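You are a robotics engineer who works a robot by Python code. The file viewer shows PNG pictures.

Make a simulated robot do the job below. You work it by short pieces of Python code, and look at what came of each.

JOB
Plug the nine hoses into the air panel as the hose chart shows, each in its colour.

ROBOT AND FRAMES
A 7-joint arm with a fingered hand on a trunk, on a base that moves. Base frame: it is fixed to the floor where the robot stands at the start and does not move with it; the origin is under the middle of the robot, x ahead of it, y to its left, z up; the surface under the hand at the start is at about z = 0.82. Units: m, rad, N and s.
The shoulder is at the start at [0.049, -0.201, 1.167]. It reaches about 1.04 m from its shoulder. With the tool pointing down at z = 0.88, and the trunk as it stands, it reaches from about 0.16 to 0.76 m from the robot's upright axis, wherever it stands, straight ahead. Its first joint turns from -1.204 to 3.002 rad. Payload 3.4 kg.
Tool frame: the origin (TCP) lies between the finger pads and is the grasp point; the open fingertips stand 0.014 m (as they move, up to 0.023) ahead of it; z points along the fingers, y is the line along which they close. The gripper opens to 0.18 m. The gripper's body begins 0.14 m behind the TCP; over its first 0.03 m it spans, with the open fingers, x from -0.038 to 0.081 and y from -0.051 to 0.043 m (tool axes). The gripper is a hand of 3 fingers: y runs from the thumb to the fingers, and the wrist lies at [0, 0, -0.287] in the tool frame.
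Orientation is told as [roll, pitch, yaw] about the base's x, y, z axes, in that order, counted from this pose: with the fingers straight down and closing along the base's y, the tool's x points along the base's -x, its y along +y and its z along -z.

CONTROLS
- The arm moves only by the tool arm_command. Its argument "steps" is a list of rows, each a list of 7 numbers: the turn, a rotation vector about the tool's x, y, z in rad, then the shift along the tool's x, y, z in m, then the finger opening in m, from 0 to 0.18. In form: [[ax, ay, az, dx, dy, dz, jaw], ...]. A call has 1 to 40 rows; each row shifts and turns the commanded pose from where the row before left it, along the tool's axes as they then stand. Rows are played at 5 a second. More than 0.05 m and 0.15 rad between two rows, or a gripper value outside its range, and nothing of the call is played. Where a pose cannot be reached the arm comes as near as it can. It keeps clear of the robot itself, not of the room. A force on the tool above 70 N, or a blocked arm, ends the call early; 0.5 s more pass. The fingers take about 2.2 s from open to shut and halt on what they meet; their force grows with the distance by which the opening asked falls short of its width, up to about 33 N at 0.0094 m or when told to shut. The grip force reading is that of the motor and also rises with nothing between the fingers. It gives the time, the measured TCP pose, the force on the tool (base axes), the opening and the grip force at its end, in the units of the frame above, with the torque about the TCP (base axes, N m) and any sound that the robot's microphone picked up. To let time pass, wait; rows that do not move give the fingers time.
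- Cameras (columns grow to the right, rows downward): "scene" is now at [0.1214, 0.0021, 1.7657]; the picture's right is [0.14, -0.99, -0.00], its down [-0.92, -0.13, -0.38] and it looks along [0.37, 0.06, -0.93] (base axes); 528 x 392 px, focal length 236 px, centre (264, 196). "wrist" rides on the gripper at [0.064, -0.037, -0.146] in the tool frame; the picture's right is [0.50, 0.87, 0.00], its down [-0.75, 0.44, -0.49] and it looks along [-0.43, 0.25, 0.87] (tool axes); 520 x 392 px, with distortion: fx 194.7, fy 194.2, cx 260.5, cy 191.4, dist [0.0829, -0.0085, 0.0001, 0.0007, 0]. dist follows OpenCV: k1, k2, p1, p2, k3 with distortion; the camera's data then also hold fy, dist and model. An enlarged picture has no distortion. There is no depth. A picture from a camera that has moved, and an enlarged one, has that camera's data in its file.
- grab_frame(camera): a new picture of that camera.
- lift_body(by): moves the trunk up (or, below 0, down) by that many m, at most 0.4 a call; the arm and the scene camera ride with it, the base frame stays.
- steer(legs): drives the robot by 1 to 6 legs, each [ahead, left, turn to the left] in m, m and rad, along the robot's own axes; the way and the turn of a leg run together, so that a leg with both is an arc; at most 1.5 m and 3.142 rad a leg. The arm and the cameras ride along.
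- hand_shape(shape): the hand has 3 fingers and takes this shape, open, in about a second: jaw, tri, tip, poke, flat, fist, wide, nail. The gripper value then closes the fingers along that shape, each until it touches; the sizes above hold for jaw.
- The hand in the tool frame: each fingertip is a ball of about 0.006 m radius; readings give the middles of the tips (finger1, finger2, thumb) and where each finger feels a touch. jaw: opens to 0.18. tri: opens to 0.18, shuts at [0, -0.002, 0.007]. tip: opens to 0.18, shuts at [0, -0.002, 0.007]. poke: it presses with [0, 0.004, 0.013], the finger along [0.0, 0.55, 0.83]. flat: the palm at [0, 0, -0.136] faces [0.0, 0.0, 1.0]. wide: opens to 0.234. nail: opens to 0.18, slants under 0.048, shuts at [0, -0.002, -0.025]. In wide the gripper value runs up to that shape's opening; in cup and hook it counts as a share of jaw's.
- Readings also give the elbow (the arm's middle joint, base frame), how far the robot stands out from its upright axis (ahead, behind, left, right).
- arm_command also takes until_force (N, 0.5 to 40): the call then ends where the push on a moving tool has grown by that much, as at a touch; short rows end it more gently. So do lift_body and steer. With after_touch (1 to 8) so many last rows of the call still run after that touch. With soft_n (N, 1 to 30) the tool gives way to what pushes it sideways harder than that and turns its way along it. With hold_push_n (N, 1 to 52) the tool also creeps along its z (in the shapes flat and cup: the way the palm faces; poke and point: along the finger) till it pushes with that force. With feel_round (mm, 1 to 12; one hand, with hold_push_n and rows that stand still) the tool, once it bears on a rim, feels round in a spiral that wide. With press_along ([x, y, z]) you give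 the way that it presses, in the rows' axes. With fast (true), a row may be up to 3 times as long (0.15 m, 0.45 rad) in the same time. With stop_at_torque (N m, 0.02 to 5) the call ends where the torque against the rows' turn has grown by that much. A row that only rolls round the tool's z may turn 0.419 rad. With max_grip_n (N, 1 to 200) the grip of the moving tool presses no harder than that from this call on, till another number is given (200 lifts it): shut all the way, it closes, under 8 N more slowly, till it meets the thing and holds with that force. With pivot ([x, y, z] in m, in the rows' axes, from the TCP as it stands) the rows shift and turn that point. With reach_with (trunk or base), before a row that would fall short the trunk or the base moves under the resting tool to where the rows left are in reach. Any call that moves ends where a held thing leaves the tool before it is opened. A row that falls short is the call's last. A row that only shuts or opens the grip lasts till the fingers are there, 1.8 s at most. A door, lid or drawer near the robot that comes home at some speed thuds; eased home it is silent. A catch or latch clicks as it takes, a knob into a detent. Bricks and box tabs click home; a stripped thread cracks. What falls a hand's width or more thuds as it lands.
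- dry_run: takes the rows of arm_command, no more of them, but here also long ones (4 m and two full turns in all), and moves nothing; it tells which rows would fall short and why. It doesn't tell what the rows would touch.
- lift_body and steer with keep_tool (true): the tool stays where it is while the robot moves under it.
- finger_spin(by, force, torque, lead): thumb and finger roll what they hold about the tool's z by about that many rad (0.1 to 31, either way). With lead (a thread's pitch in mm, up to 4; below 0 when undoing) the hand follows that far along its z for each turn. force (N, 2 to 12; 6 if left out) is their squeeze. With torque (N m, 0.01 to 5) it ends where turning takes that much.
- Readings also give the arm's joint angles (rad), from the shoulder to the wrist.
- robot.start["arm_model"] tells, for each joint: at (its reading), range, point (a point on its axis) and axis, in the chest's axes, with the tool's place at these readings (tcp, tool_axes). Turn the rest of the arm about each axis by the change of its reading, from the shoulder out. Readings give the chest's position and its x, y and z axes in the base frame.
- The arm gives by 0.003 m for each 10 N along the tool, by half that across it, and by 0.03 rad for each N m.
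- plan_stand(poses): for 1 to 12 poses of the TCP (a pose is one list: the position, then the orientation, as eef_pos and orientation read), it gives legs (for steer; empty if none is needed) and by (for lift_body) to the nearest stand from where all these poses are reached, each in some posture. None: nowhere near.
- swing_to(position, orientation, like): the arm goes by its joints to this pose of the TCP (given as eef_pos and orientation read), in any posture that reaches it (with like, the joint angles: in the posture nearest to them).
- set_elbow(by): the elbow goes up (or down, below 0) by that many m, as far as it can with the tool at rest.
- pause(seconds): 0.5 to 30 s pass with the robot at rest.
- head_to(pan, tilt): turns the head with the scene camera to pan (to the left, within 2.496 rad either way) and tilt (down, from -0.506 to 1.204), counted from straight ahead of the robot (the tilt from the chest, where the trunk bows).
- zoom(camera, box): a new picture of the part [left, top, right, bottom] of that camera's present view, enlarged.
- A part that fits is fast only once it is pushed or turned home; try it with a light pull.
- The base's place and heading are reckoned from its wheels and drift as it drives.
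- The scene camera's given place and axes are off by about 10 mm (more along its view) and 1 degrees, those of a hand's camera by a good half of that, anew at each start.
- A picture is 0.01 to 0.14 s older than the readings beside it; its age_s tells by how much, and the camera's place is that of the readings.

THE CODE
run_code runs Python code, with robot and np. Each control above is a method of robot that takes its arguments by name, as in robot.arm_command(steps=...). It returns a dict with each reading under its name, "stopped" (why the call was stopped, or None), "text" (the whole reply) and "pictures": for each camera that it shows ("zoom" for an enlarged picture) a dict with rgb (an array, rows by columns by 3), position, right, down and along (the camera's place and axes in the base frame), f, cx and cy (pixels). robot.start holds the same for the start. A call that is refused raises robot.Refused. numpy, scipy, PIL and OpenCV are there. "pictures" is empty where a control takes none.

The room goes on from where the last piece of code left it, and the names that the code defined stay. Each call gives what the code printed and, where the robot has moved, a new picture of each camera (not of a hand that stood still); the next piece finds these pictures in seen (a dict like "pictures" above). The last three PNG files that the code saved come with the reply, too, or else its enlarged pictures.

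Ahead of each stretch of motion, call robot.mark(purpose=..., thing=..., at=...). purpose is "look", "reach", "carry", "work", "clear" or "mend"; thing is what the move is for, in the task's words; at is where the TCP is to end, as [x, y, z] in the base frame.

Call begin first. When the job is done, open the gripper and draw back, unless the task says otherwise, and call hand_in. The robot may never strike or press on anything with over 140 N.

Request:
begin()

```text
The code runs in /workdir/runs/start0.
clock: 0.0
eef_pos: [0.4144, -0.1639, 1.1568]
orientation: [0.002, 0.0, -0.001]
contact_force: [0.3, 0.1, 0.2]
wrist_torque: [0.01, 0.02, 0.03]
gripper_width: 0.1798
grasp_force: 0.0
shape: jaw
fingertips: [[0.0825, 0.0479, 0.0077], [-0.0829, 0.0484, 0.007], [-0.0001, -0.0952, 0.007]]
joint angles: [-0.112, 2.567, 0.504, 1.887, -0.616, 1.388, 2.171]
elbow: [0.1442, -0.3989, 1.4866]
trunk travel left (down, up): [-0.275, 0.267]
robot x, y, heading: [-0.0002, -0.003, 0.003]
stands out: [0.506, 0.255, 0.235, 0.487]
chest position: [0.0307, -0.0046, 1.1687]
chest axes: [[0.9952, 0.0004, -0.0982], [0.0, 1.0, 0.0039], [0.0982, -0.0039, 0.9952]]
head pan, tilt: [0.145, 1.183]
at 0 s; pictures: scene, wrist
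```

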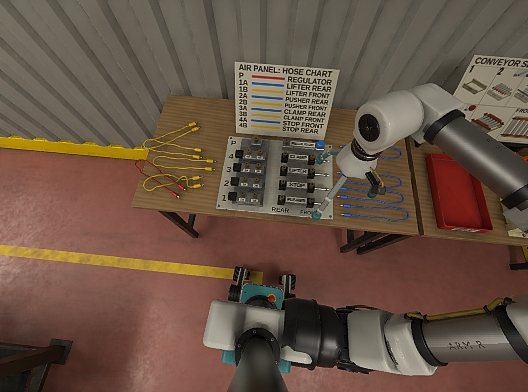

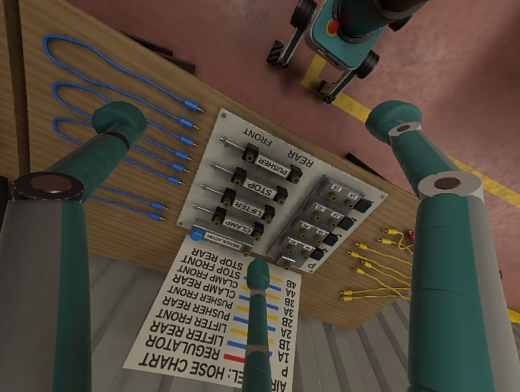

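```python
import numpy as np, json
from PIL import Image
print(robot.start.keys())
for k,v in robot.start.items():
    if k not in('pictures',): print(k, v)
for c,p in robot.start['pictures'].items():
    print(c,{k:(v if k!='rgb' else v.shape) for k,v in p.items()})
def save(p,n,s=1):
    im=Image.fromarray(p['rgb'])
    if s!=1: im=im.resize((int(im.width*s),int(im.height*s)),Image.LANCZOS)
    im.save(n)
z1=robot.zoom(camera='scene',box=[225,55,345,145])['pictures']['zoom']
z2=robot.zoom(camera='scene',box=[215,130,345,225])['pictures']['zoom']
z3=robot.zoom(camera='scene',box=[125,110,235,210])['pictures']['zoom']
print({k:(v if k!='rgb' else v.shape) for k,v in z2.items()})
save(z1,'a.png',2);save(z2,'b.png',2);save(z3,'c.png',2)
```

```text
dict_keys(['stopped', 'text', 'clock', 'eef_pos', 'orientation', 'contact_force', 'wrist_torque', 'gripper_width', 'grasp_force', 'shape', 'fingertips', 'joint angles', 'elbow', 'trunk travel left (down, up)', 'robot x, y, heading', 'stands out', 'chest position', 'chest axes', 'head pan, tilt', 'pictures', 'arm_model'])
stopped None
text clock: 0.0
eef_pos: [0.4144, -0.1639, 1.1568]
orientation: [0.002, 0.0, -0.001]
contact_force: [0.3, 0.1, 0.2]
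wrist_torque: [0.01, 0.02, 0.03]
gripper_width: 0.1798
grasp_force: 0.0
shape: jaw
fingertips: [[0.0825, 0.0479, 0.0077], [-0.0829, 0.0484, 0.007], [-0.0001, -0.0952, 0.007]]
joint angles: [-0.112, 2.567, 0.504, 1.887, -0.616, 1.388, 2.171]
elbow: [0.1442, -0.3989, 1.4866]
trunk travel left (down, up): [-0.275, 0.267]
robot x, y, heading: [-0.0002, -0.003, 0.003]
stands out: [0.506, 0.255, 0.235, 0.487]
chest position: [0.0307, -0.0046, 1.1687]
chest axes: [[0.9952, 0.0004, -0.0982], [0.0, 1.0, 0.0039], [0.0982, -0.0039, 0.9952]]
head pan, tilt: [0.145, 1.183]
clock 0.0
eef_pos [0.4144, -0.1639, 1.1568]
orientation [0.002, 0.0, -0.001]
contact_force [0.3, 0.1, 0.2]
wrist_torque [0.01, 0.02, 0.03]
gripper_width 0.1798
grasp_force 0.0
shape jaw
fingertips [[0.0825, 0.0479, 0.0077], [-0.0829, 0.0484, 0.007], [-0.0001, -0.0952, 0.007]]
joint angles [-0.112, 2.567, 0.504, 1.887, -0.616, 1.388, 2.171]
elbow [0.1442, -0.3989, 1.4866]
trunk travel left (down, up) [-0.275, 0.267]
robot x, y, heading [-0.0002, -0.003, 0.003]
stands out [0.506, 0.255, 0.235, 0.487]
chest position [0.0307, -0.0046, 1.1687]
chest axes [[0.9952, 0.0004, -0.0982], [0.0, 1.0, 0.0039], [0.0982, -0.0039, 0.9952]]
head pan, tilt [0.145, 1.183]
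arm_model {'at': [-0.11205, 2.56703, 0.50492, 1.88653, -0.61558, 1.38719, 2.17189], 'range': [[-1.15192, 2.96706], [-0.40143, 2.56563], [-2.56563, 2.56563], [0.03491, 2.51327], [-2.86234, 2.86234], [-2.00713, 2.00713], [-3.00197, 3.00197]], 'point': [[0.017, -0.1215, 0.0009], [0.017, -0.1964, 0.0012], [0.0276, -0.2587, 0.0977], [0.0812, -0.3912, 0.3283], [0.1868, -0.3407, 0.3437], [0.3491, -0.1521, 0.3144], [0.3546, -0.1524, 0.2597]], 'axis': [[-0.0004, -1.0, 0.0039], [-0.994, 0.0008, 0.1095], [0.0917, -0.5402, 0.8365], [-0.4284, 0.7369, 0.5229], [0.826, 0.554, -0.104], [-0.5613, 0.8253, -0.0616], [0.1, -0.0063, -0.995]], 'slides': [False, False, False, False, False, False, False], 'tcp': [0.3778, -0.1539, 0.0287], 'tool_axes': [[-0.995, 0.0011, -0.1], [0.0017, 1.0, -0.0061], [0.1, -0.0063, -0.995]]}
scene {'position': array([0.1214, 0.0021, 1.7657]), 'right': array([ 0.1436, -0.9896, -0.0042]), 'down': array([-0.917 , -0.1314, -0.3766]), 'along': array([ 0.3722,  0.058 , -0.9264]), 'f': 236.4, 'cx': 264.0, 'cy': 196.0, 'age_s': 0.039, 'rgb': (392, 528, 3)}
wrist {'position': array([ 0.351 , -0.2012,  1.302 ]), 'right': array([-0.4988,  0.8668,  0.0017]), 'down': array([0.7552, 0.4337, 0.4915]), 'along': array([ 0.4252,  0.2465, -0.8709]), 'f': 194.7, 'cx': 260.5, 'cy': 191.4, 'fy': 194.2, 'dist': array([ 0.0829, -0.0085,  0.0001,  0.0007,  0.    ]), 'model': 'radial', 'age_s': 0.027, 'rgb': (392, 520, 3)}
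{'position': array([0.1214, 0.0021, 1.7657]), 'right': array([ 0.1436, -0.9896, -0.0042]), 'down': array([-0.917 , -0.1314, -0.3766]), 'along': array([ 0.3722,  0.058 , -0.9264]), 'f': 960.2, 'cx': 199.0, 'cy': 271.1, 'age_s': 0.039, 'rgb': (392, 528, 3)}
at 0 s; pictures: a.png, b.png, c.png
```

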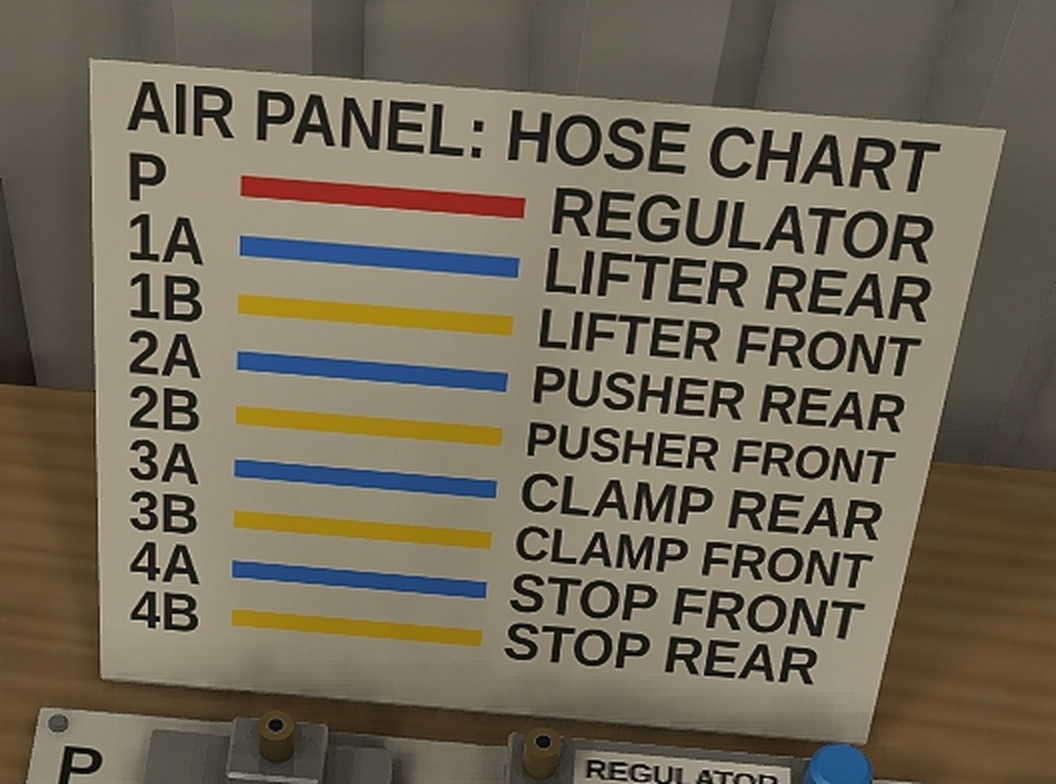

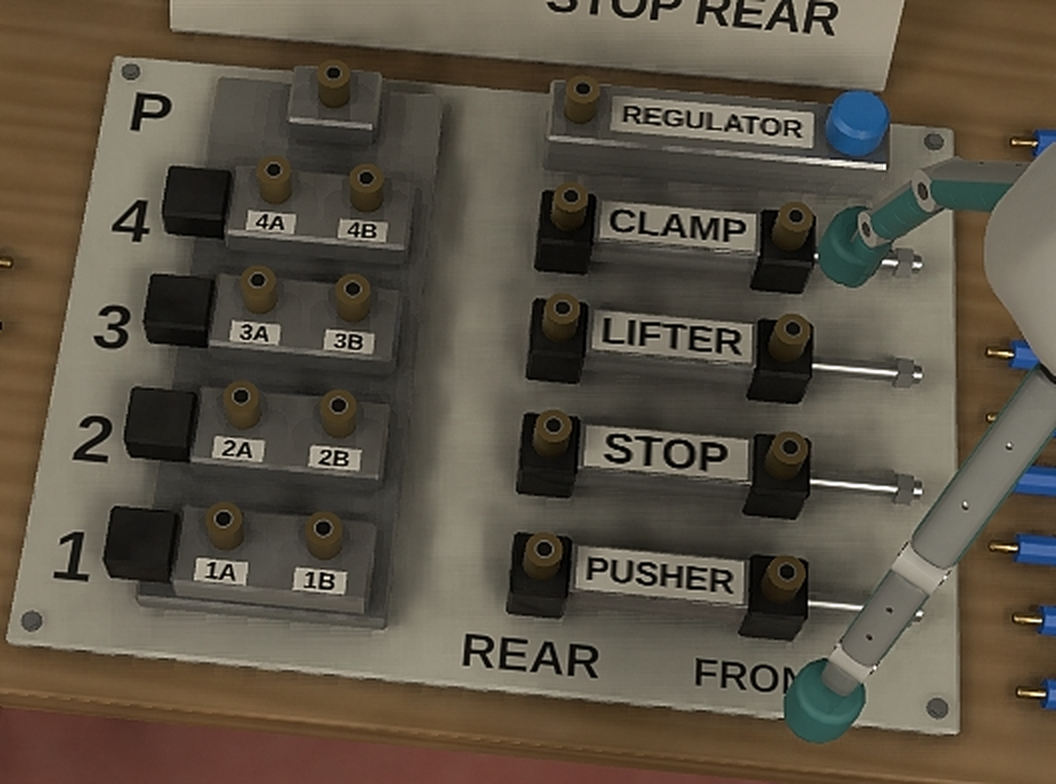

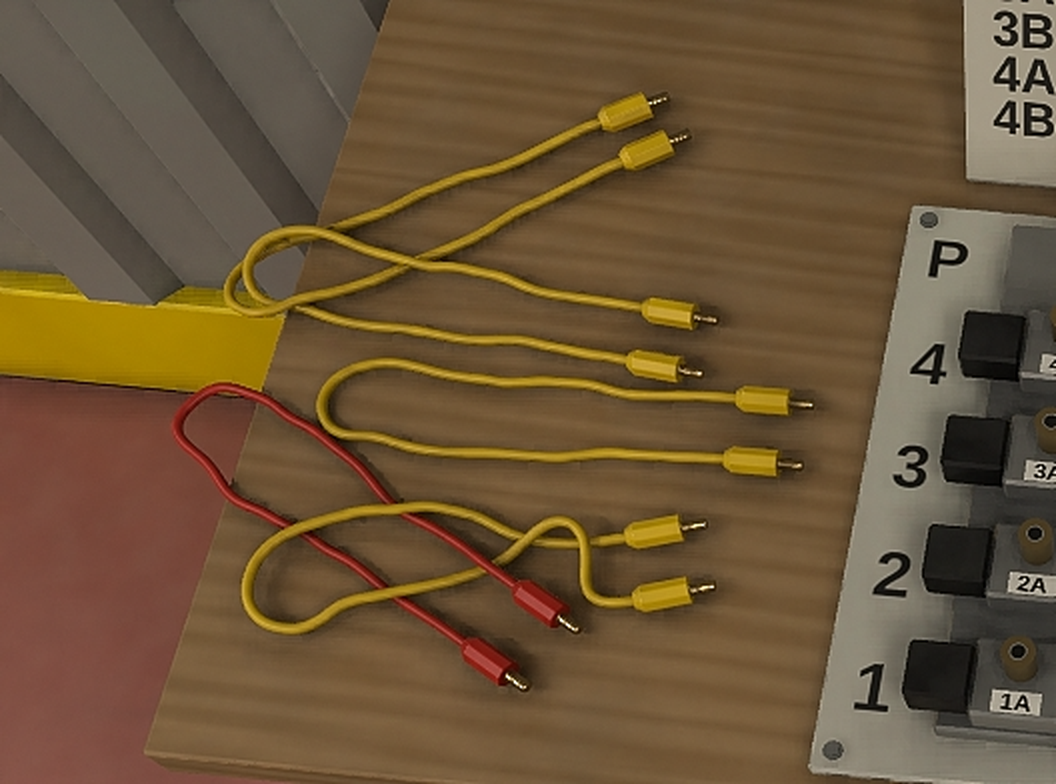

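```python
z4=robot.zoom(camera='scene',box=[320,135,430,235])['pictures']['zoom']
w1=robot.zoom(camera='wrist',box=[170,100,400,290])['pictures']['zoom']
w2=robot.zoom(camera='wrist',box=[30,20,260,240])['pictures']['zoom']
save(z4,'a.png',2);save(w1,'b.png',2);save(w2,'c.png',2)
```

```text
at 0 s; pictures: a.png, b.png, c.png
```

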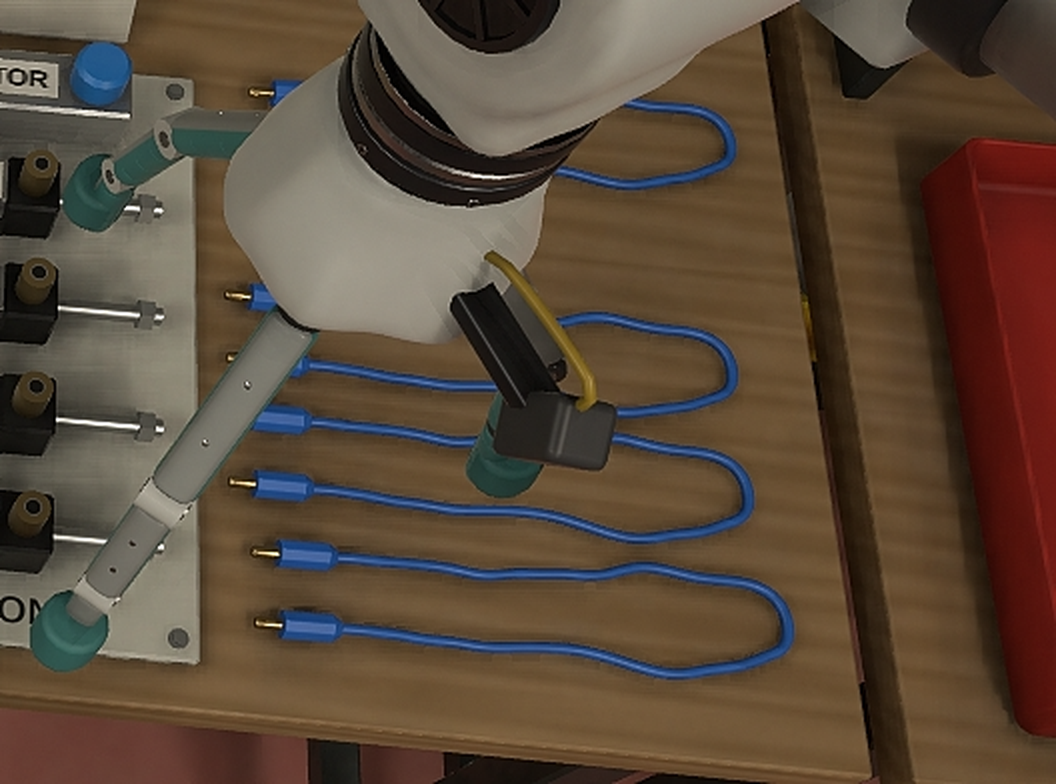

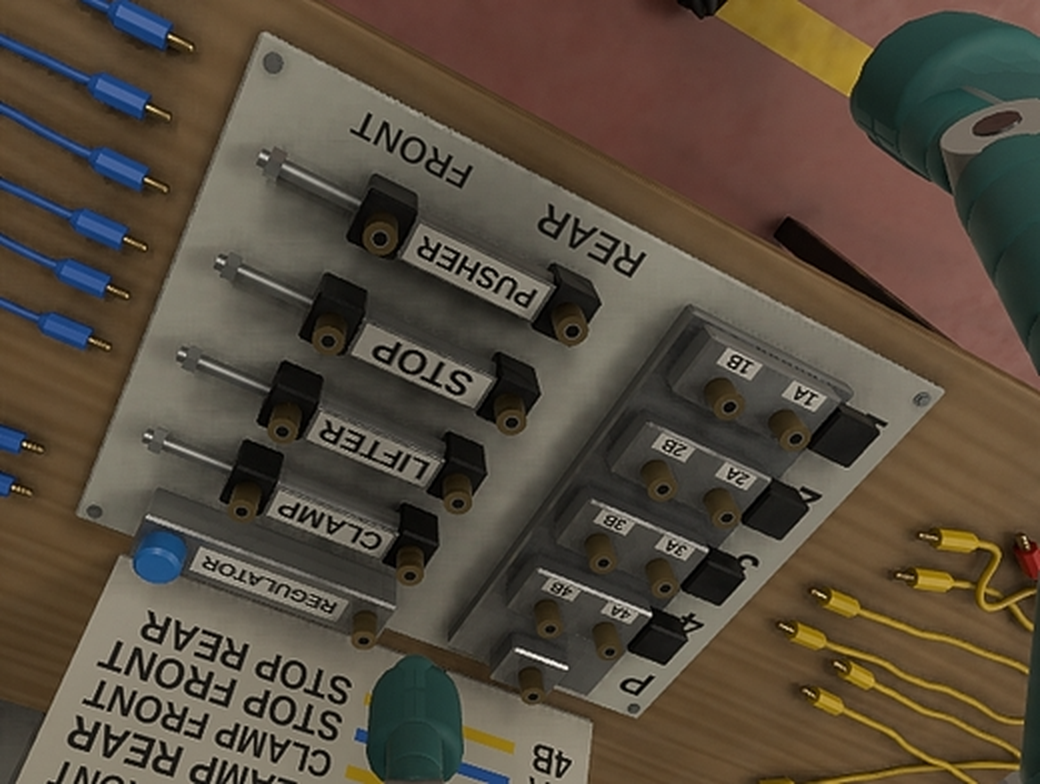

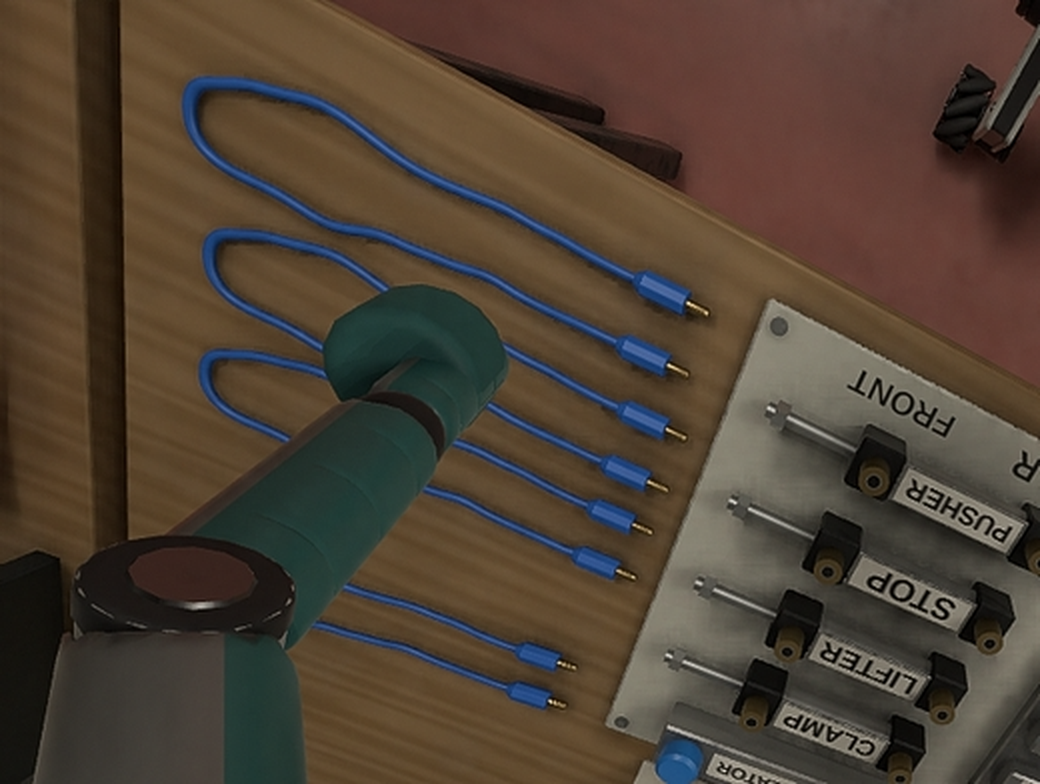

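```python
def zoom(cam,box):
    return robot.zoom(camera=cam,box=[float(b) for b in box])['pictures']['zoom']
def ray(p,u,v):
    d=p['along']+p['right']*(u-p['cx'])/p['f']+p['down']*(v-p['cy'])/p.get('fy',p['f'])
    return d/np.linalg.norm(d)
def onz(p,u,v,z):
    d=ray(p,u,v); return p['position']+d*(z-p['position'][2])/d[2]
def proj(p,X):
    d=np.asarray(X)-p['position']; 
    x=d@p['right']/(d@p['along']); y=d@p['down']/(d@p['along'])
    if 'dist' in p and p['dist'] is not None:
        k1,k2,p1,p2,k3=p['dist']; r2=x*x+y*y; s=1+k1*r2+k2*r2*r2
        x,y=x*s+2*p1*x*y+p2*(r2+2*x*x), y*s+p1*(r2+2*y*y)+2*p2*x*y
    return np.array([p['cx']+p['f']*x,p['cy']+p.get('fy',p['f'])*y]).T
def tri(obs):
    A=np.zeros((3,3));b=np.zeros(3)
    for p,u,v in obs:
        d=ray(p,u,v);M=np.eye(3)-np.outer(d,d);A+=M;b+=M@p['position']
    X=np.linalg.solve(A,b)
    return X,[np.linalg.norm(np.cross(X-p['position'],ray(p,u,v))) for p,u,v in obs]
print({k:(v if k!='rgb' else v.shape) for k,v in w1.items()})
S={'P':(333,72),'4A':(273,169),'4B':(366,177),'3A':(257,279),'3B':(352,289),'2A':(240,396),'2B':(338,405),'1A':(224,518),'1B':(323,527),
'REG':(582,89),'CR':(571,196),'CF':(795,214),'LR':(562,307),'LF':(792,328),'SR':(553,425),'SF':(789,447),'PR':(544,548),'PF':(787,571)}
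W={'P':(531,693),'4A':(609,648),'4B':(548,626),'3A':(664,586),'3B':(601,560),'2A':(725,516),'2B':(661,488),'1A':(794,438),'1B':(728,405),
'REG':(364,638),'CR':(410,573),'CF':(241,511),'LR':(458,502),'LF':(282,430),'SR':(511,422),'SF':(327,341),'PR':(572,330),'PF':(380,238)}
for k in S:
    X,e=tri([(z2,S[k][0]/2,S[k][1]/2),(w1,W[k][0]/2,W[k][1]/2)]); print(k,X.round(4),np.round(e,4))
f1=zoom('wrist',[340,80,460,200]); f2=zoom('wrist',[70,80,190,200]); f3=zoom('scene',[295,135,383,230])
save(f1,'a.png',1.5);save(f2,'b.png',1.5);save(f3,'c.png',2)
```

```text
{'position': array([ 0.351 , -0.2012,  1.302 ]), 'right': array([-0.4988,  0.8668,  0.0017]), 'down': array([0.7552, 0.4337, 0.4915]), 'along': array([ 0.4252,  0.2465, -0.8709]), 'f': 408.4, 'cx': 212.5, 'cy': 188.6, 'age_s': 0.027, 'rgb': (392, 520, 3)}
P [0.7626 0.1344 0.8679] [0.0035 0.0035]
4A [0.6936 0.1575 0.8679] [0.0023 0.0023]
4B [0.6978 0.1062 0.8662] [0.0032 0.0032]
3A [0.6243 0.1548 0.8674] [0.002 0.002]
3B [0.6283 0.1038 0.8638] [0.0027 0.0027]
2A [0.5544 0.152  0.8661] [0.0016 0.0016]
2B [0.5576 0.1007 0.8645] [0.0019 0.0019]
1A [0.4837 0.1478 0.8676] [0.0008 0.0008]
1B [0.4869 0.0976 0.8642] [0.0004 0.0004]
REG [ 0.7712 -0.0062  0.8693] [0.0049 0.0049]
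CR [ 0.7028 -0.007   0.8655] [0.004 0.004]
CF [ 0.7127 -0.131   0.8615] [0.0057 0.0057]
LR [ 0.6347 -0.0092  0.8623] [0.0033 0.0033]
LF [ 0.6473 -0.1343  0.8508] [0.0046 0.0046]
SR [ 0.5655 -0.0118  0.859 ] [0.0026 0.0026]
SF [ 0.58   -0.1377  0.8413] [0.0035 0.0035]
PR [ 0.4943 -0.015   0.8579] [0.0008 0.0008]
PF [ 0.5069 -0.141   0.84  ] [0.0009 0.0009]
at 0 s; pictures: a.png, b.png, c.png
```

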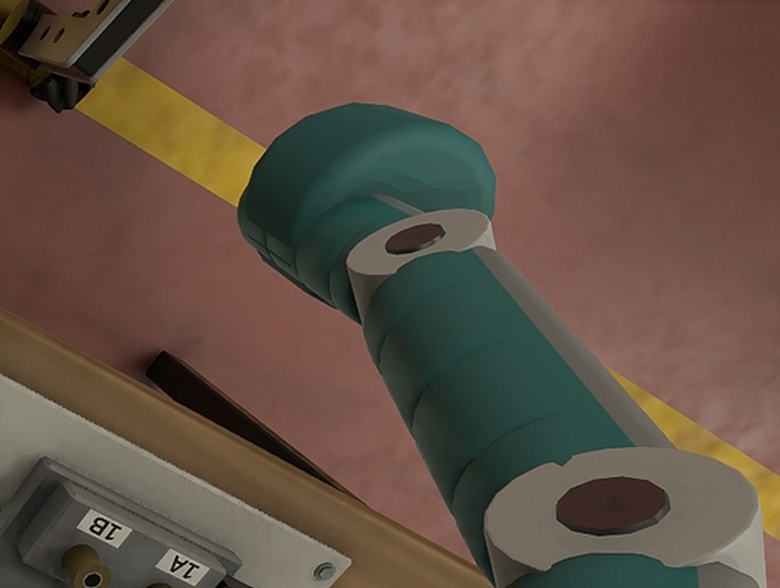

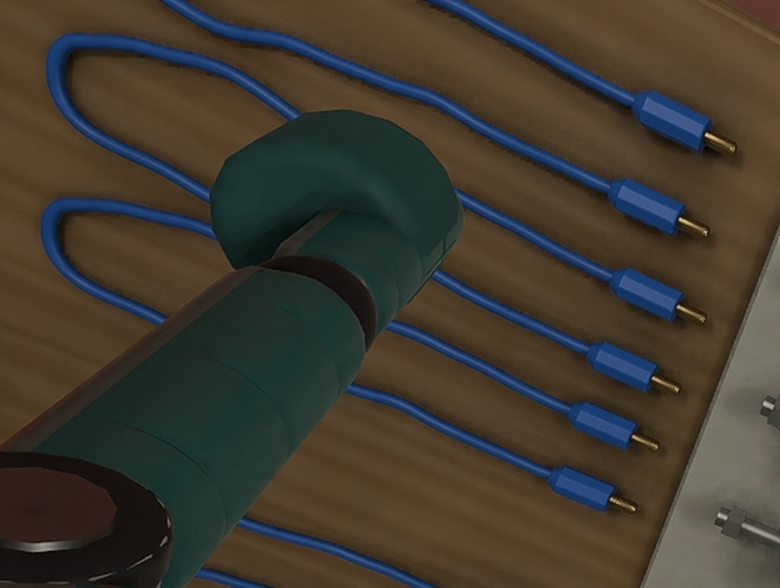

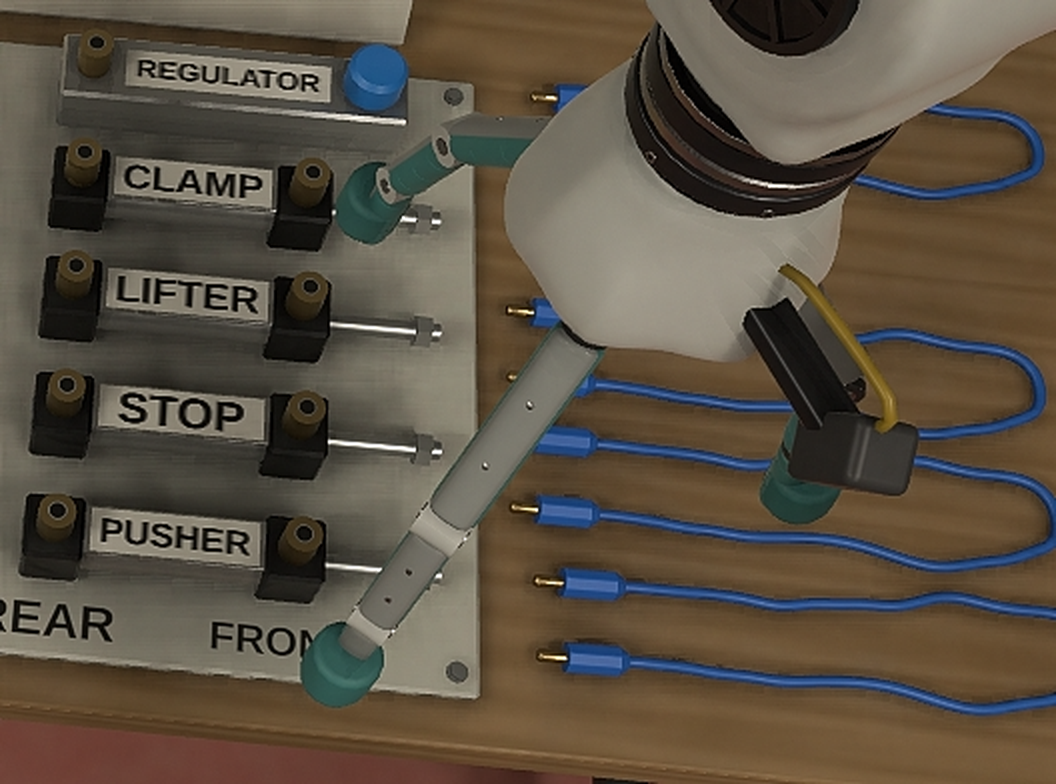

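```python
from scipy.spatial.transform import Rotation as Rot
R0=np.diag([-1.,1,-1])
def Rof(o): return Rot.from_euler('xyz',o).as_matrix()@R0
def oof(R): return Rot.from_matrix(R@R0.T).as_euler('xyz')
st=robot.start
Rt=Rof(st['orientation']);pt=np.array(st['eef_pos'])
from PIL import ImageDraw
def draw(p,pts,n,s=2,r=None):
    im=Image.fromarray(p['rgb']).resize((int(p['rgb'].shape[1]*s),int(p['rgb'].shape[0]*s)),Image.LANCZOS)
    d=ImageDraw.Draw(im)
    for X in pts:
        u=proj(p,X)*s
        rr=4 if r is None else r*p['f']*s/((np.asarray(X)-p['position'])@p['along'])
        d.ellipse([u[0]-rr,u[1]-rr,u[0]+rr,u[1]+rr],outline=(255,0,255))
    im.save(n)
tips=[pt+Rt@np.array(t) for t in st['fingertips']]
draw(f1,tips,'a.png',1.5,0.006);draw(f2,tips,'b.png',1.5,0.006);draw(f3,tips,'c.png',2,0.006)
X,e=tri([(f3,342/2,665/2),(f1,370/1.5,190/1.5)]);print(Rt.T@(X-pt),e)
# plug size
for (a,b) in [((537,657),(566,658)),((566,658),(620,659)),((620,659),(630,660)),((594,643),(594,674)),((552,652),(552,662))]:
    A=onz(f3,a[0]/2,a[1]/2,0.829);B=onz(f3,b[0]/2,b[1]/2,0.829);print(A.round(4),B.round(4),np.linalg.norm(A-B))
```

```text
[0.08611153 0.05534801 0.00056234] [np.float64(0.0018350089172873938), np.float64(0.0018350089172873372)]
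[ 0.4601 -0.2629  0.829 ] [ 0.4617 -0.2773  0.829 ] 0.014464835339232611
[ 0.4617 -0.2773  0.829 ] [ 0.465  -0.3041  0.829 ] 0.026962669547517748
[ 0.465  -0.3041  0.829 ] [ 0.4652 -0.309   0.829 ] 0.004959225241140546
[ 0.4716 -0.2911  0.829 ] [ 0.4552 -0.2913  0.829 ] 0.016387488058647832
[ 0.4639 -0.2703  0.829 ] [ 0.4586 -0.2704  0.829 ] 0.00528460926609477
at 0 s; pictures: a.png, b.png, c.png
```

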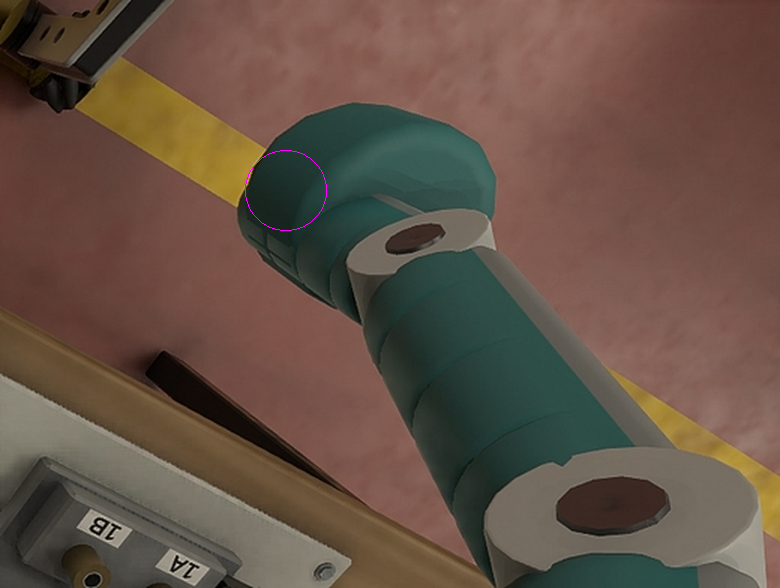

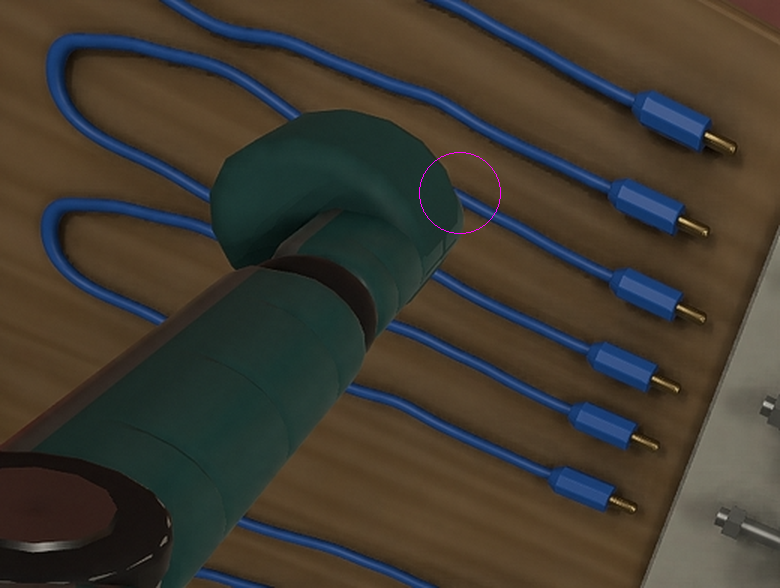

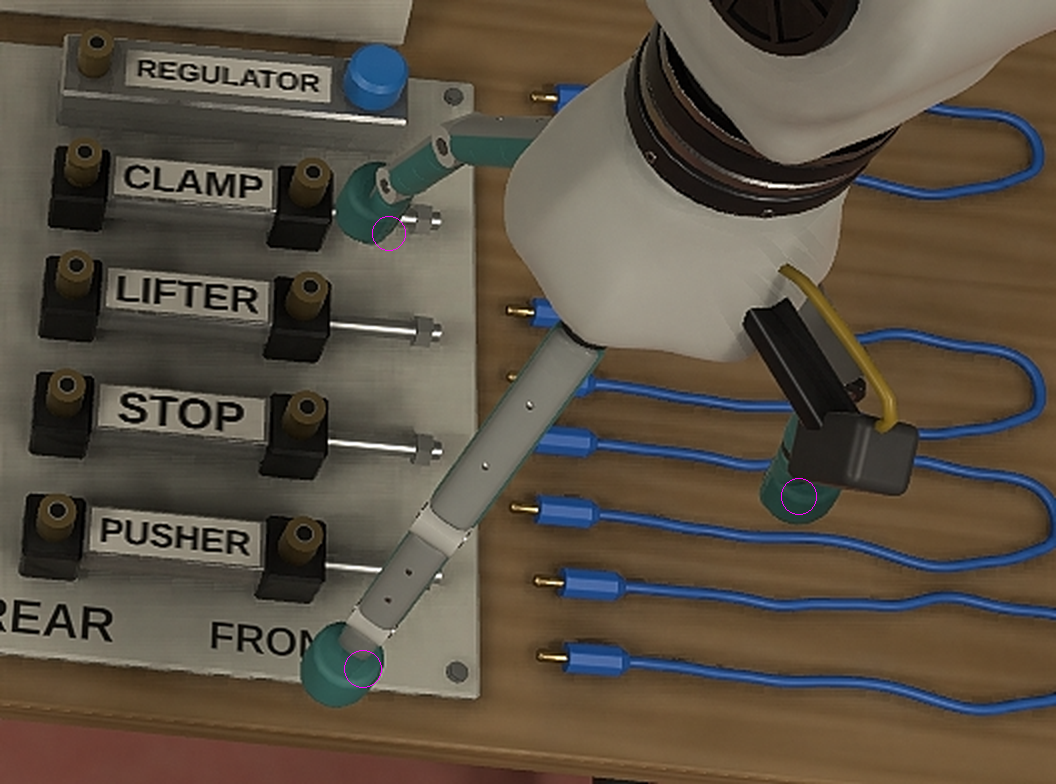

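```python
am=st['arm_model']
q0=np.array(am['at']);QR=np.array(am['range']);JP=np.array(am['point']);JA=np.array(am['axis']);JA/=np.linalg.norm(JA,axis=1)[:,None]
T0p=np.array(am['tcp']);T0R=np.array(am['tool_axes']).T
Cp=np.array(st['chest position']);CR=np.array(st['chest axes']).T
print(Cp+CR@T0p, (CR@T0R).round(3))
def rodr(a,t):
    K=np.array([[0,-a[2],a[1]],[a[2],0,-a[0]],[-a[1],a[0],0]]);return np.eye(3)+np.sin(t)*K+(1-np.cos(t))*K@K
def fk(q):
    R=np.eye(3);t=np.zeros(3);P=[];A=[]
    for i in range(7):
        P.append(R@JP[i]+t);A.append(R@JA[i])
        Ri=rodr(JA[i],q[i]-q0[i]);t=t+R@(JP[i]-Ri@JP[i]);R=R@Ri
    return R@T0p+t,R@T0R,np.array(P),np.array(A)
def ik(p,R,q,it=80,mid=0.02):
    q=q.copy()
    for k in range(it):
        pp,RR,P,A=fk(q)
        e=np.r_[p-pp,0.3*Rot.from_matrix(R@RR.T).as_rotvec()]
        J=np.vstack([np.cross(A,pp-P).T,0.3*A.T])
        Ji=J.T@np.linalg.inv(J@J.T+1e-4*np.eye(6))
        s=(q-QR.mean(1))/(np.diff(QR)[:,0]/2)
        dq=Ji@e+(np.eye(7)-Ji@J)@(-mid*s**5*5)
        m=np.abs(dq).max()
        if m>0.3:dq*=0.3/m
        q=np.clip(q+dq,QR[:,0],QR[:,1])
    return q,np.linalg.norm(e)
ez=np.array([0,0,1.])
def Rpick(p,al):
    p=np.array([p[0],p[1],0.]);p/=np.linalg.norm(p)
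    z=np.sin(al)*p-np.cos(al)*ez;y=-(np.cos(al)*p+np.sin(al)*ez);return np.c_[np.cross(y,z),y,z]
def Rins(h,al):
    h=np.array([h[0],h[1],0.]);h/=np.linalg.norm(h)
    z=-np.sin(al)*ez+np.cos(al)*h;y=np.cos(al)*ez+np.sin(al)*h;return np.c_[np.cross(y,z),y,z]
al=np.radians(60)
poses={'b_near':([0.46,-0.29,0.83],Rpick([0,1],al)),'b_far':([0.77,-0.27,0.83],Rpick([0,1],al)),
'y_near':([0.48,0.33,0.83],Rpick([0,-1],al)),'y_far':([0.8,0.35,0.83],Rpick([0.4,-1],al)),'red':([0.44,0.37,0.83],Rpick([-0.5,-1],al)),
'P':([0.76,0.13,0.885],Rins([1,0],al)),'1A':([0.48,0.15,0.885],Rins([1,0],al)),'CF':([0.71,-0.13,0.885],Rins([1,0],al)),'PF':([0.5,-0.14,0.885],Rins([1,0],al))}
def tochest(p,R,b,dz=0):
    Rb=rodr(ez,b[2]);c=np.array([b[0],b[1],dz])+Rb@Cp;C=Rb@CR
    return C.T@(np.array(p)-c),C.T@R
for b in [(0,0,0),(0.05,0.2,0),(0.05,0.35,0),(0.05,0.45,0),(0.05,0.3,0.3),(0.05,0.45,-0.3)]:
    print('base',b)
    qm,e=ik(*tochest([0.6,0,0.9],Rins([1,0],al),b),np.array([0.3,2.0,0.3,1.6,-0.5,1.2,0.6]))
    for k,(p,R) in poses.items():
        q,e=ik(*tochest(p,R,b),qm)
        print('  ',k,round(e,3),q.round(2),'margin',np.minimum(q-QR[:,0],QR[:,1]-q).min().round(2))
l1=zoom('scene',[140,160,200,205]);l2=zoom('scene',[135,115,215,175])
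save(l1,'a.png',2);save(l2,'b.png',2)
```

```text
[ 0.4095049  -0.15846081  1.15956207] [[-1.     0.001  0.002]
 [ 0.001  1.    -0.002]
 [-0.002 -0.002 -1.   ]]
base (0, 0, 0)
   b_near 0.0 [-1.06  1.85  0.68  1.65  2.85 -1.1   1.24] margin 0.01
   b_far 0.359 [-1.15  2.53  1.34  0.45  2.83 -1.6   1.28] margin 0.0
   y_near 0.703 [-1.15  2.57  1.3   1.5   2.18 -1.94  0.67] margin 0.0
   y_far 0.898 [-1.15  2.57  1.17  1.23  1.76 -1.99  0.18] margin 0.0
   red 0.692 [-1.15  2.57  1.34  1.33  2.39 -1.87  0.84] margin 0.0
   P 0.339 [-1.15  2.57  1.1   1.68  1.18 -1.11  1.73] margin 0.0
   1A 0.278 [-1.15  2.57  1.18  2.35  1.09 -1.46  2.37] margin 0.0
   CF 0.002 [-1.03  2.57  0.8   1.94  1.14 -0.86  1.56] margin 0.0
   PF 0.047 [-0.83  2.38  0.6   2.51  0.79 -1.07  2.  ] margin 0.0
base (0.05, 0.2, 0)
   b_near 0.008 [-1.15  1.81  0.66  1.1   2.86 -1.61  0.97] margin 0.0
   b_far 0.466 [-1.15  2.4   2.08  0.12  2.11 -2.01  1.09] margin 0.0
   y_near 0.496 [-1.15  2.57  1.22  1.77  2.09 -1.93  0.63] margin 0.0
   y_far 0.671 [-1.15  2.57  1.08  1.44  1.6  -1.95  0.01] margin 0.0
   red 0.486 [-1.15  2.57  1.26  1.58  2.33 -1.86  0.78] margin 0.0
   P 0.051 [-1.12  2.57  0.95  1.9   1.13 -0.98  1.6 ] margin 0.0
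   1A 0.124 [-1.02  2.57  0.88  2.51  0.87 -1.34  2.27] margin 0.0
   CF 0.0 [-0.72  2.21  0.4   2.07  1.1  -0.66  1.29] margin 0.35
   PF 0.086 [-0.37  1.25  0.32  2.51  0.87 -1.44  0.94] margin 0.0
base (0.05, 0.35, 0)
   b_near 0.342 [-1.15  2.09 -0.85  0.37  1.3   2.01  3.  ] margin 0.0
   b_far 0.554 [-1.09  2.36 -0.99  0.39  1.53  2.01  2.95] margin 0.0
   y_near 0.315 [-1.15  2.57  0.97  1.63 -1.34  1.84  3.  ] margin 0.0
   y_far 0.535 [-1.15  2.57  1.05  1.14 -1.84  1.87  2.59] margin 0.0
   red 0.314 [-1.15  2.57  0.82  1.5  -0.95  1.66  3.  ] margin 0.0
   P 0.341 [-1.15  2.32  1.38  1.61 -1.92  1.21  3.  ] margin 0.0
   1A 0.504 [-1.15  2.18  1.63  2.44 -1.95  1.77  3.  ] margin 0.0
   CF 0.0 [-0.56  2.43 -0.28  1.7   0.09  0.17  2.3 ] margin 0.13
   PF 0.002 [-0.05  0.76  0.79  2.06 -2.14  1.8   3.  ] margin 0.0
base (0.05, 0.45, 0)
   b_near 0.297 [-1.15  1.94 -1.18  0.23  1.41  2.01  3.  ] margin 0.0
   b_far 0.445 [-1.07  2.37 -1.2   0.58  1.48  2.01  2.86] margin 0.0
   y_near 0.235 [-1.15  2.57  0.93  1.71 -1.45  1.87  3.  ] margin 0.0
   y_far 0.436 [-1.15  2.57  1.01  1.17 -1.94  1.79  2.47] margin 0.0
   red 0.236 [-1.15  2.57  0.79  1.56 -1.05  1.71  3.  ] margin 0.0
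   P 0.0 [-0.82  2.32  0.49  1.92  1.22 -0.62  1.22] margin 0.25
   1A 0.127 [-0.09  2.33 -0.5   2.51  0.3  -0.59  1.98] margin 0.0
   CF 0.0 [-0.6   2.35 -0.35  1.49  0.28  0.34  2.03] margin 0.22
   PF 0.0 [ 0.12  2.26 -1.    2.01  0.19  0.16  1.73] margin 0.31
base (0.05, 0.3, 0.3)
   b_near 0.226 [-1.15  1.72 -0.57  0.63  0.65  2.01  3.  ] margin 0.0
   b_far 0.362 [-1.15  1.94 -0.93  0.27  1.43  2.01  3.  ] margin 0.0
   y_near 0.239 [-1.15  2.57  0.85  1.56 -1.21  1.8   3.  ] margin 0.0
   y_far 0.401 [-1.15  2.57  0.93  0.99 -1.77  1.81  2.48] margin 0.0
   red 0.253 [-1.15  2.57  0.67  1.44 -0.79  1.64  3.  ] margin 0.0
   P 0.0 [-0.67  2.17  0.35  2.15  1.02 -0.83  1.6 ] margin 0.36
   1A 0.577 [ 1.01  2.57 -1.32  2.51  0.67 -0.98  1.59] margin 0.0
   CF 0.0 [-0.04  2.24 -0.69  2.08  1.01 -0.21  1.32] margin 0.32
   PF 0.0 [ 0.55  2.43 -1.49  2.42  0.06 -0.14  1.83] margin 0.09
base (0.05, 0.45, -0.3)
   b_near 0.372 [-1.15  2.32 -1.18  0.18  1.53  2.01  3.  ] margin 0.0
   b_far 0.564 [-1.09  2.57 -1.07  0.38  1.55  1.89  2.9 ] margin 0.0
   y_near 0.362 [-1.15  2.57  1.06  1.74 -1.51  1.91  3.  ] margin 0.0
   y_far 0.631 [-1.15  2.57  1.12  1.31 -1.94  1.9   2.67] margin 0.0
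   red 0.341 [-1.15  2.57  0.94  1.59 -1.15  1.73  3.  ] margin 0.0
   P 0.039 [-1.13  2.57  0.91  1.69  1.34 -0.72  1.02] margin 0.0
   1A 0.041 [-0.66  2.28  0.34  2.51  0.69 -0.78  1.65] margin 0.0
   CF 0.001 [-0.95  2.57  0.13  1.2  -0.04  0.48  2.35] margin 0.0
   PF 0.0 [-0.41  2.35 -0.35  1.89  0.19  0.18  1.85] margin 0.21
at 0 s; pictures: a.png, b.png
```

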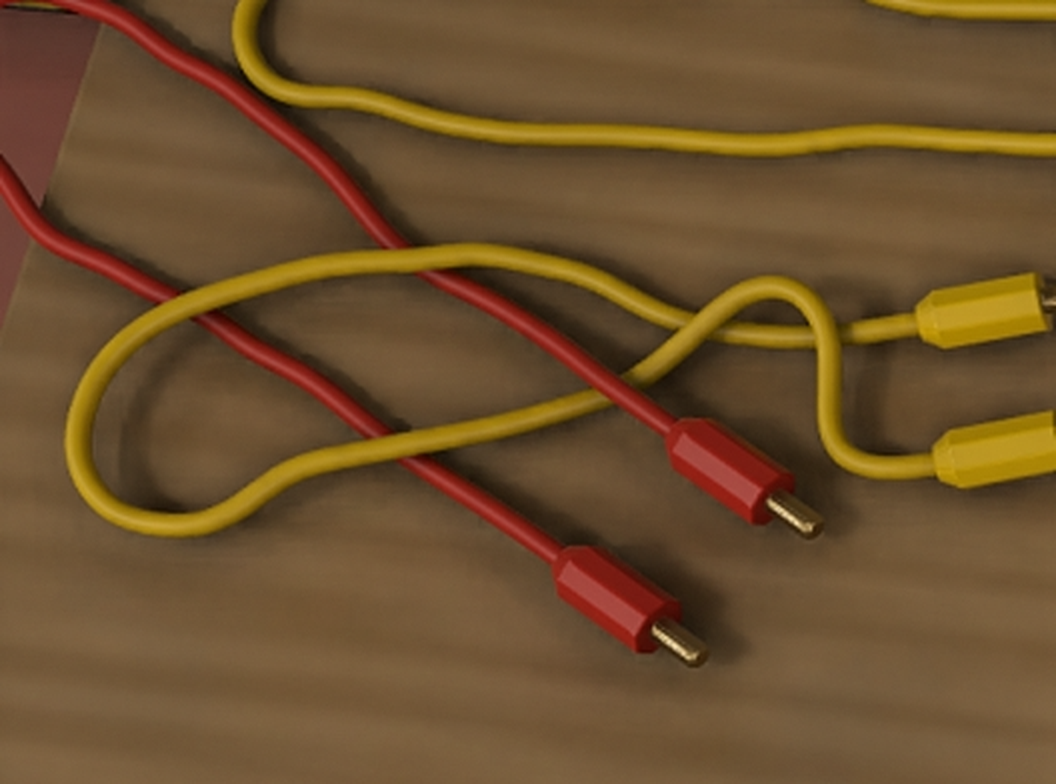

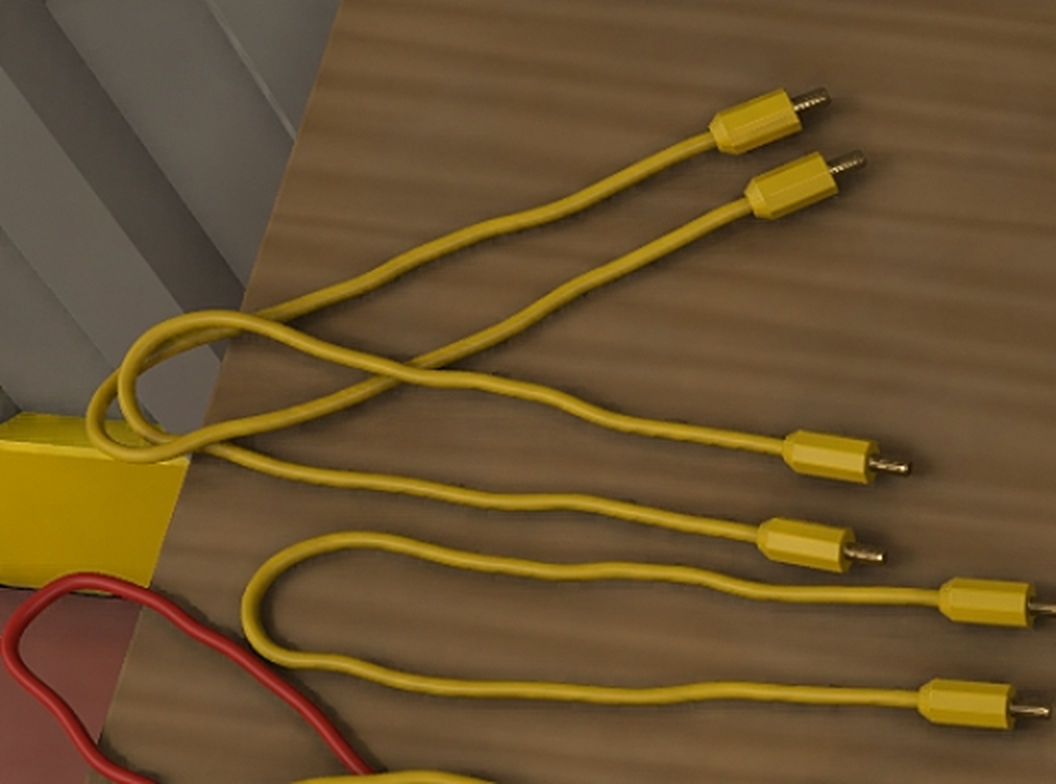

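```python
def rodrb(a,t):
    K=np.array([[0,-a[2],a[1]],[a[2],0,-a[0]],[-a[1],a[0],0]]);return np.eye(3)+np.sin(t)[:,None,None]*K+(1-np.cos(t))[:,None,None]*(K@K)
def fkb(Q):
    n=len(Q);R=np.tile(np.eye(3),(n,1,1));t=np.zeros((n,3));P=[];A=[]
    for i in range(7):
        P.append(R@JP[i]+t);A.append(R@JA[i])
        Ri=rodrb(JA[i],Q[:,i]-q0[i]);t=t+np.einsum('nij,nj->ni',R,JP[i]-Ri@JP[i]);R=R@Ri
    return R@T0p+t,R@T0R,np.stack(P,1),np.stack(A,1)
rng=np.random.default_rng(0)
def ikb(p,R,Q=None,n=150,it=60):
    if Q is None: Q=rng.uniform(QR[:,0],QR[:,1],(n,7))
    for k in range(it):
        pp,RR,P,A=fkb(Q)
        e=np.c_[p-pp,0.3*Rot.from_matrix(R@RR.transpose(0,2,1)).as_rotvec()]
        J=np.concatenate([np.cross(A,pp[:,None]-P),0.3*A],2).transpose(0,2,1)
        for rep in range(2):
            dq=np.einsum('nji,nj->ni',J,np.linalg.solve(J@J.transpose(0,2,1)+2e-4*np.eye(6),e[...,None])[...,0])
            lock=((Q<=QR[:,0]+1e-6)&(dq<0))|((Q>=QR[:,1]-1e-6)&(dq>0))
            J=J*(~lock)[:,None,:]
        m=np.abs(dq).max(1,keepdims=True);dq*=np.minimum(1,0.4/(m+1e-9))
        Q=np.clip(Q+dq,QR[:,0],QR[:,1])
    return Q,np.linalg.norm(e,axis=1)
def marg(Q): return np.minimum(Q-QR[:,0],QR[:,1]-Q).min(-1)
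print(JP, np.linalg.norm(JP[3]-JP[1]),np.linalg.norm(JP[5]-JP[3]),np.linalg.norm(T0p-JP[5]))
import time
t=time.time()
for b in [(0,0,0),(0.1,0.1,0),(0.1,0.3,0),(0.1,0.5,0),(0.1,0.7,0),(0.1,0.9,0),(0.1,0.6,-0.6)]:
    print('base',b)
    for k,(p,R) in poses.items():
        Q,e=ikb(*tochest(p,R,b),n=80,it=40)
        ok=e<2e-3
        if ok.any():
            Q=Q[ok];i=np.argmax(marg(Q));print('  ',k,Q[i].round(2),'margin',marg(Q[i]).round(2),'elbow',(Cp+CR@fk(Q[i])[2][3]).round(2))
        else: print('  ',k,'--',e.min().round(3))
print(time.time()-t)
```

```text
[[ 0.017  -0.1215  0.0009]
 [ 0.017  -0.1964  0.0012]
 [ 0.0276 -0.2587  0.0977]
 [ 0.0812 -0.3912  0.3283]
 [ 0.1868 -0.3407  0.3437]
 [ 0.3491 -0.1521  0.3144]
 [ 0.3546 -0.1524  0.2597]] 0.3860868943644682 0.35935001043550846 0.287143552948695
base (0, 0, 0)
   b_near [ 0.89  1.39 -1.32  1.49 -0.52  1.23 -1.99] margin 0.78 elbow [ 0.13 -0.57  1.1 ]
   b_far -- 0.051
   y_near -- 0.206
   y_far -- 0.246
   red -- 0.225
   P [ 1.63  0.05 -1.71  1.34  1.05 -1.31  1.4 ] margin 0.45 elbow [ 0.43 -0.19  1.15]
   1A [ 2.1  -0.05 -1.96  1.81 -1.76  1.23 -1.22] margin 0.35 elbow [ 0.4  -0.15  1.32]
   CF [ 1.72  0.69 -1.67  1.58 -1.96  1.19 -2.16] margin 0.82 elbow [ 0.36 -0.42  1.18]
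   PF [ 2.29  0.72 -2.29  2.27 -1.97  1.03 -1.5 ] margin 0.24 elbow [ 0.31 -0.44  1.33]
base (0.1, 0.1, 0)
   b_near [ 0.24  1.65 -0.93  1.51 -0.32  1.33 -2.33] margin 0.67 elbow [ 0.07 -0.59  1.18]
   b_far -- 0.02
   y_near -- 0.131
   y_far -- 0.151
   red -- 0.135
   P [ 1.91  0.32 -1.9   1.57 -1.87  1.16 -1.78] margin 0.66 elbow [ 0.41 -0.29  1.25]
   1A [ 2.33 -0.02 -2.04  2.26 -1.78  1.12 -0.85] margin 0.25 elbow [ 0.36 -0.16  1.39]
   CF [ 1.22  1.02 -1.03  1.96 -2.12  1.44 -2.31] margin 0.56 elbow [ 0.26 -0.52  1.08]
   PF -- 0.015
base (0.1, 0.3, 0)
   b_near [ 0.98  1.33 -1.09  0.69  2.45 -2.    0.97] margin 0.01 elbow [ 0.15 -0.57  1.1 ]
   b_far -- 0.117
   y_near [ 1.75 -0.4  -2.1   1.57  1.99 -2.01  0.33] margin 0.0 elbow [ 0.39 -0.03  1.18]
   y_far -- 0.024
   red -- 0.005
   P [ 1.58  0.86 -1.48  1.78 -2.04  1.3  -2.17] margin 0.71 elbow [ 0.32 -0.47  1.15]
   1A -- 0.027
   CF [ 0.52  1.24 -0.4   2.1   1.02 -1.34  0.64] margin 0.42 elbow [ 0.13 -0.56  1.05]
   PF [ 0.98  2.02 -1.17  2.25 -1.69  0.73 -2.75] margin 0.25 elbow [-0.05 -0.56  1.27]
base (0.1, 0.5, 0)
   b_near -- 0.132
   b_far -- 0.239
   y_near [ 1.95 -0.06 -2.33  2.12  1.89 -1.72  0.38] margin 0.24 elbow [ 0.42 -0.16  1.25]
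   y_far [ 1.75 -0.02 -2.35  1.38  1.26 -1.72 -0.51] margin 0.22 elbow [ 0.43 -0.17  1.18]
   red [ 1.91 -0.04 -2.27  1.88  2.23 -1.72  0.51] margin 0.29 elbow [ 0.42 -0.16  1.24]
   P [ 0.75  1.   -0.56  2.01  0.89 -1.49  0.67] margin 0.5 elbow [ 0.2  -0.52  1.01]
   1A [ 1.23  1.88 -1.25  2.48 -1.92  1.   -2.39] margin 0.03 elbow [-0.03 -0.58  1.21]
   CF [ 0.87  1.49 -0.82  1.65  1.43 -1.01  0.17] margin 0.86 elbow [ 0.1  -0.58  1.14]
   PF [ 2.24  0.37  1.95  1.7  -1.57 -1.17 -2.06] margin 0.61 elbow [ 0.35 -0.37  1.35]
base (0.1, 0.7, 0)
   b_near -- 0.281
   b_far -- 0.35
   y_near [ 0.07 -0.29 -0.1   2.02 -1.4  -1.75 -1.97] margin 0.11 elbow [ 0.07 -0.09  0.8 ]
   y_far [ 0.64 -0.04 -0.27  1.3  -0.93 -1.62 -1.85] margin 0.36 elbow [ 0.27 -0.18  0.86]
   red [ 1.92  0.5  -2.39  2.19  1.84 -1.81  0.45] margin 0.18 elbow [ 0.39 -0.36  1.23]
   P [ 1.27  1.38 -1.22  1.66  1.33 -1.04  0.32] margin 0.85 elbow [ 0.15 -0.57  1.14]
   1A [ 2.26  0.21  1.95  2.   -1.47 -1.18 -2.21] margin 0.51 elbow [ 0.36 -0.31  1.37]
   CF [1.64 0.9  2.04 0.35 1.68 1.25 1.79] margin 0.32 elbow [ 0.26 -0.52  1.15]
   PF [ 1.31  1.76 -1.58  0.91 -0.82  1.03  2.08] margin 0.81 elbow [ 0.01 -0.58  1.18]
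base (0.1, 0.9, 0)
   b_near -- 0.427
   b_far -- 0.484
   y_near [ 0.12  0.06  0.21  2.02 -0.96 -1.67 -2.08] margin 0.34 elbow [ 0.09 -0.23  0.78]
   y_far [ 0.64  0.21 -0.07  1.29 -0.74 -1.39 -1.98] margin 0.61 elbow [ 0.27 -0.28  0.86]
   red [ 0.35 -0.14  0.36  1.8  -1.33 -1.81 -1.91] margin 0.19 elbow [ 0.17 -0.16  0.8 ]
   P [ 1.33  1.13 -0.96  0.77  1.48 -1.19 -0.45] margin 0.74 elbow [ 0.23 -0.54  1.12]
   1A [2.16 0.57 1.89 1.74 1.65 1.28 0.82] margin 0.68 elbow [ 0.32 -0.43  1.3 ]
   CF -- 0.141
   PF -- 0.09
base (0.1, 0.6, -0.6)
   b_near -- 0.24
   b_far -- 0.34
   y_near [ 1.86 -0.29 -2.24  1.97  1.51 -1.88  0.05] margin 0.11 elbow [ 0.41 -0.07  1.22]
   y_far -- 0.019
   red [ 1.8  -0.35 -2.15  1.69  1.89 -1.95  0.24] margin 0.05 elbow [ 0.4  -0.04  1.2 ]
   P [ 1.73  0.42 -1.8   1.4   1.43 -0.9   0.46] margin 0.77 elbow [ 0.41 -0.33  1.18]
   1A [ 1.73  1.1  -1.71  1.98 -1.74  0.98 -2.81] margin 0.19 elbow [ 0.25 -0.53  1.18]
   CF -- 0.007
   PF [ 1.6   1.05 -1.54  1.47  1.65 -1.02 -0.22] margin 0.98 elbow [ 0.27 -0.52  1.15]
5.339449644088745
at 0 s; pictures: none, as the robot has not moved
```

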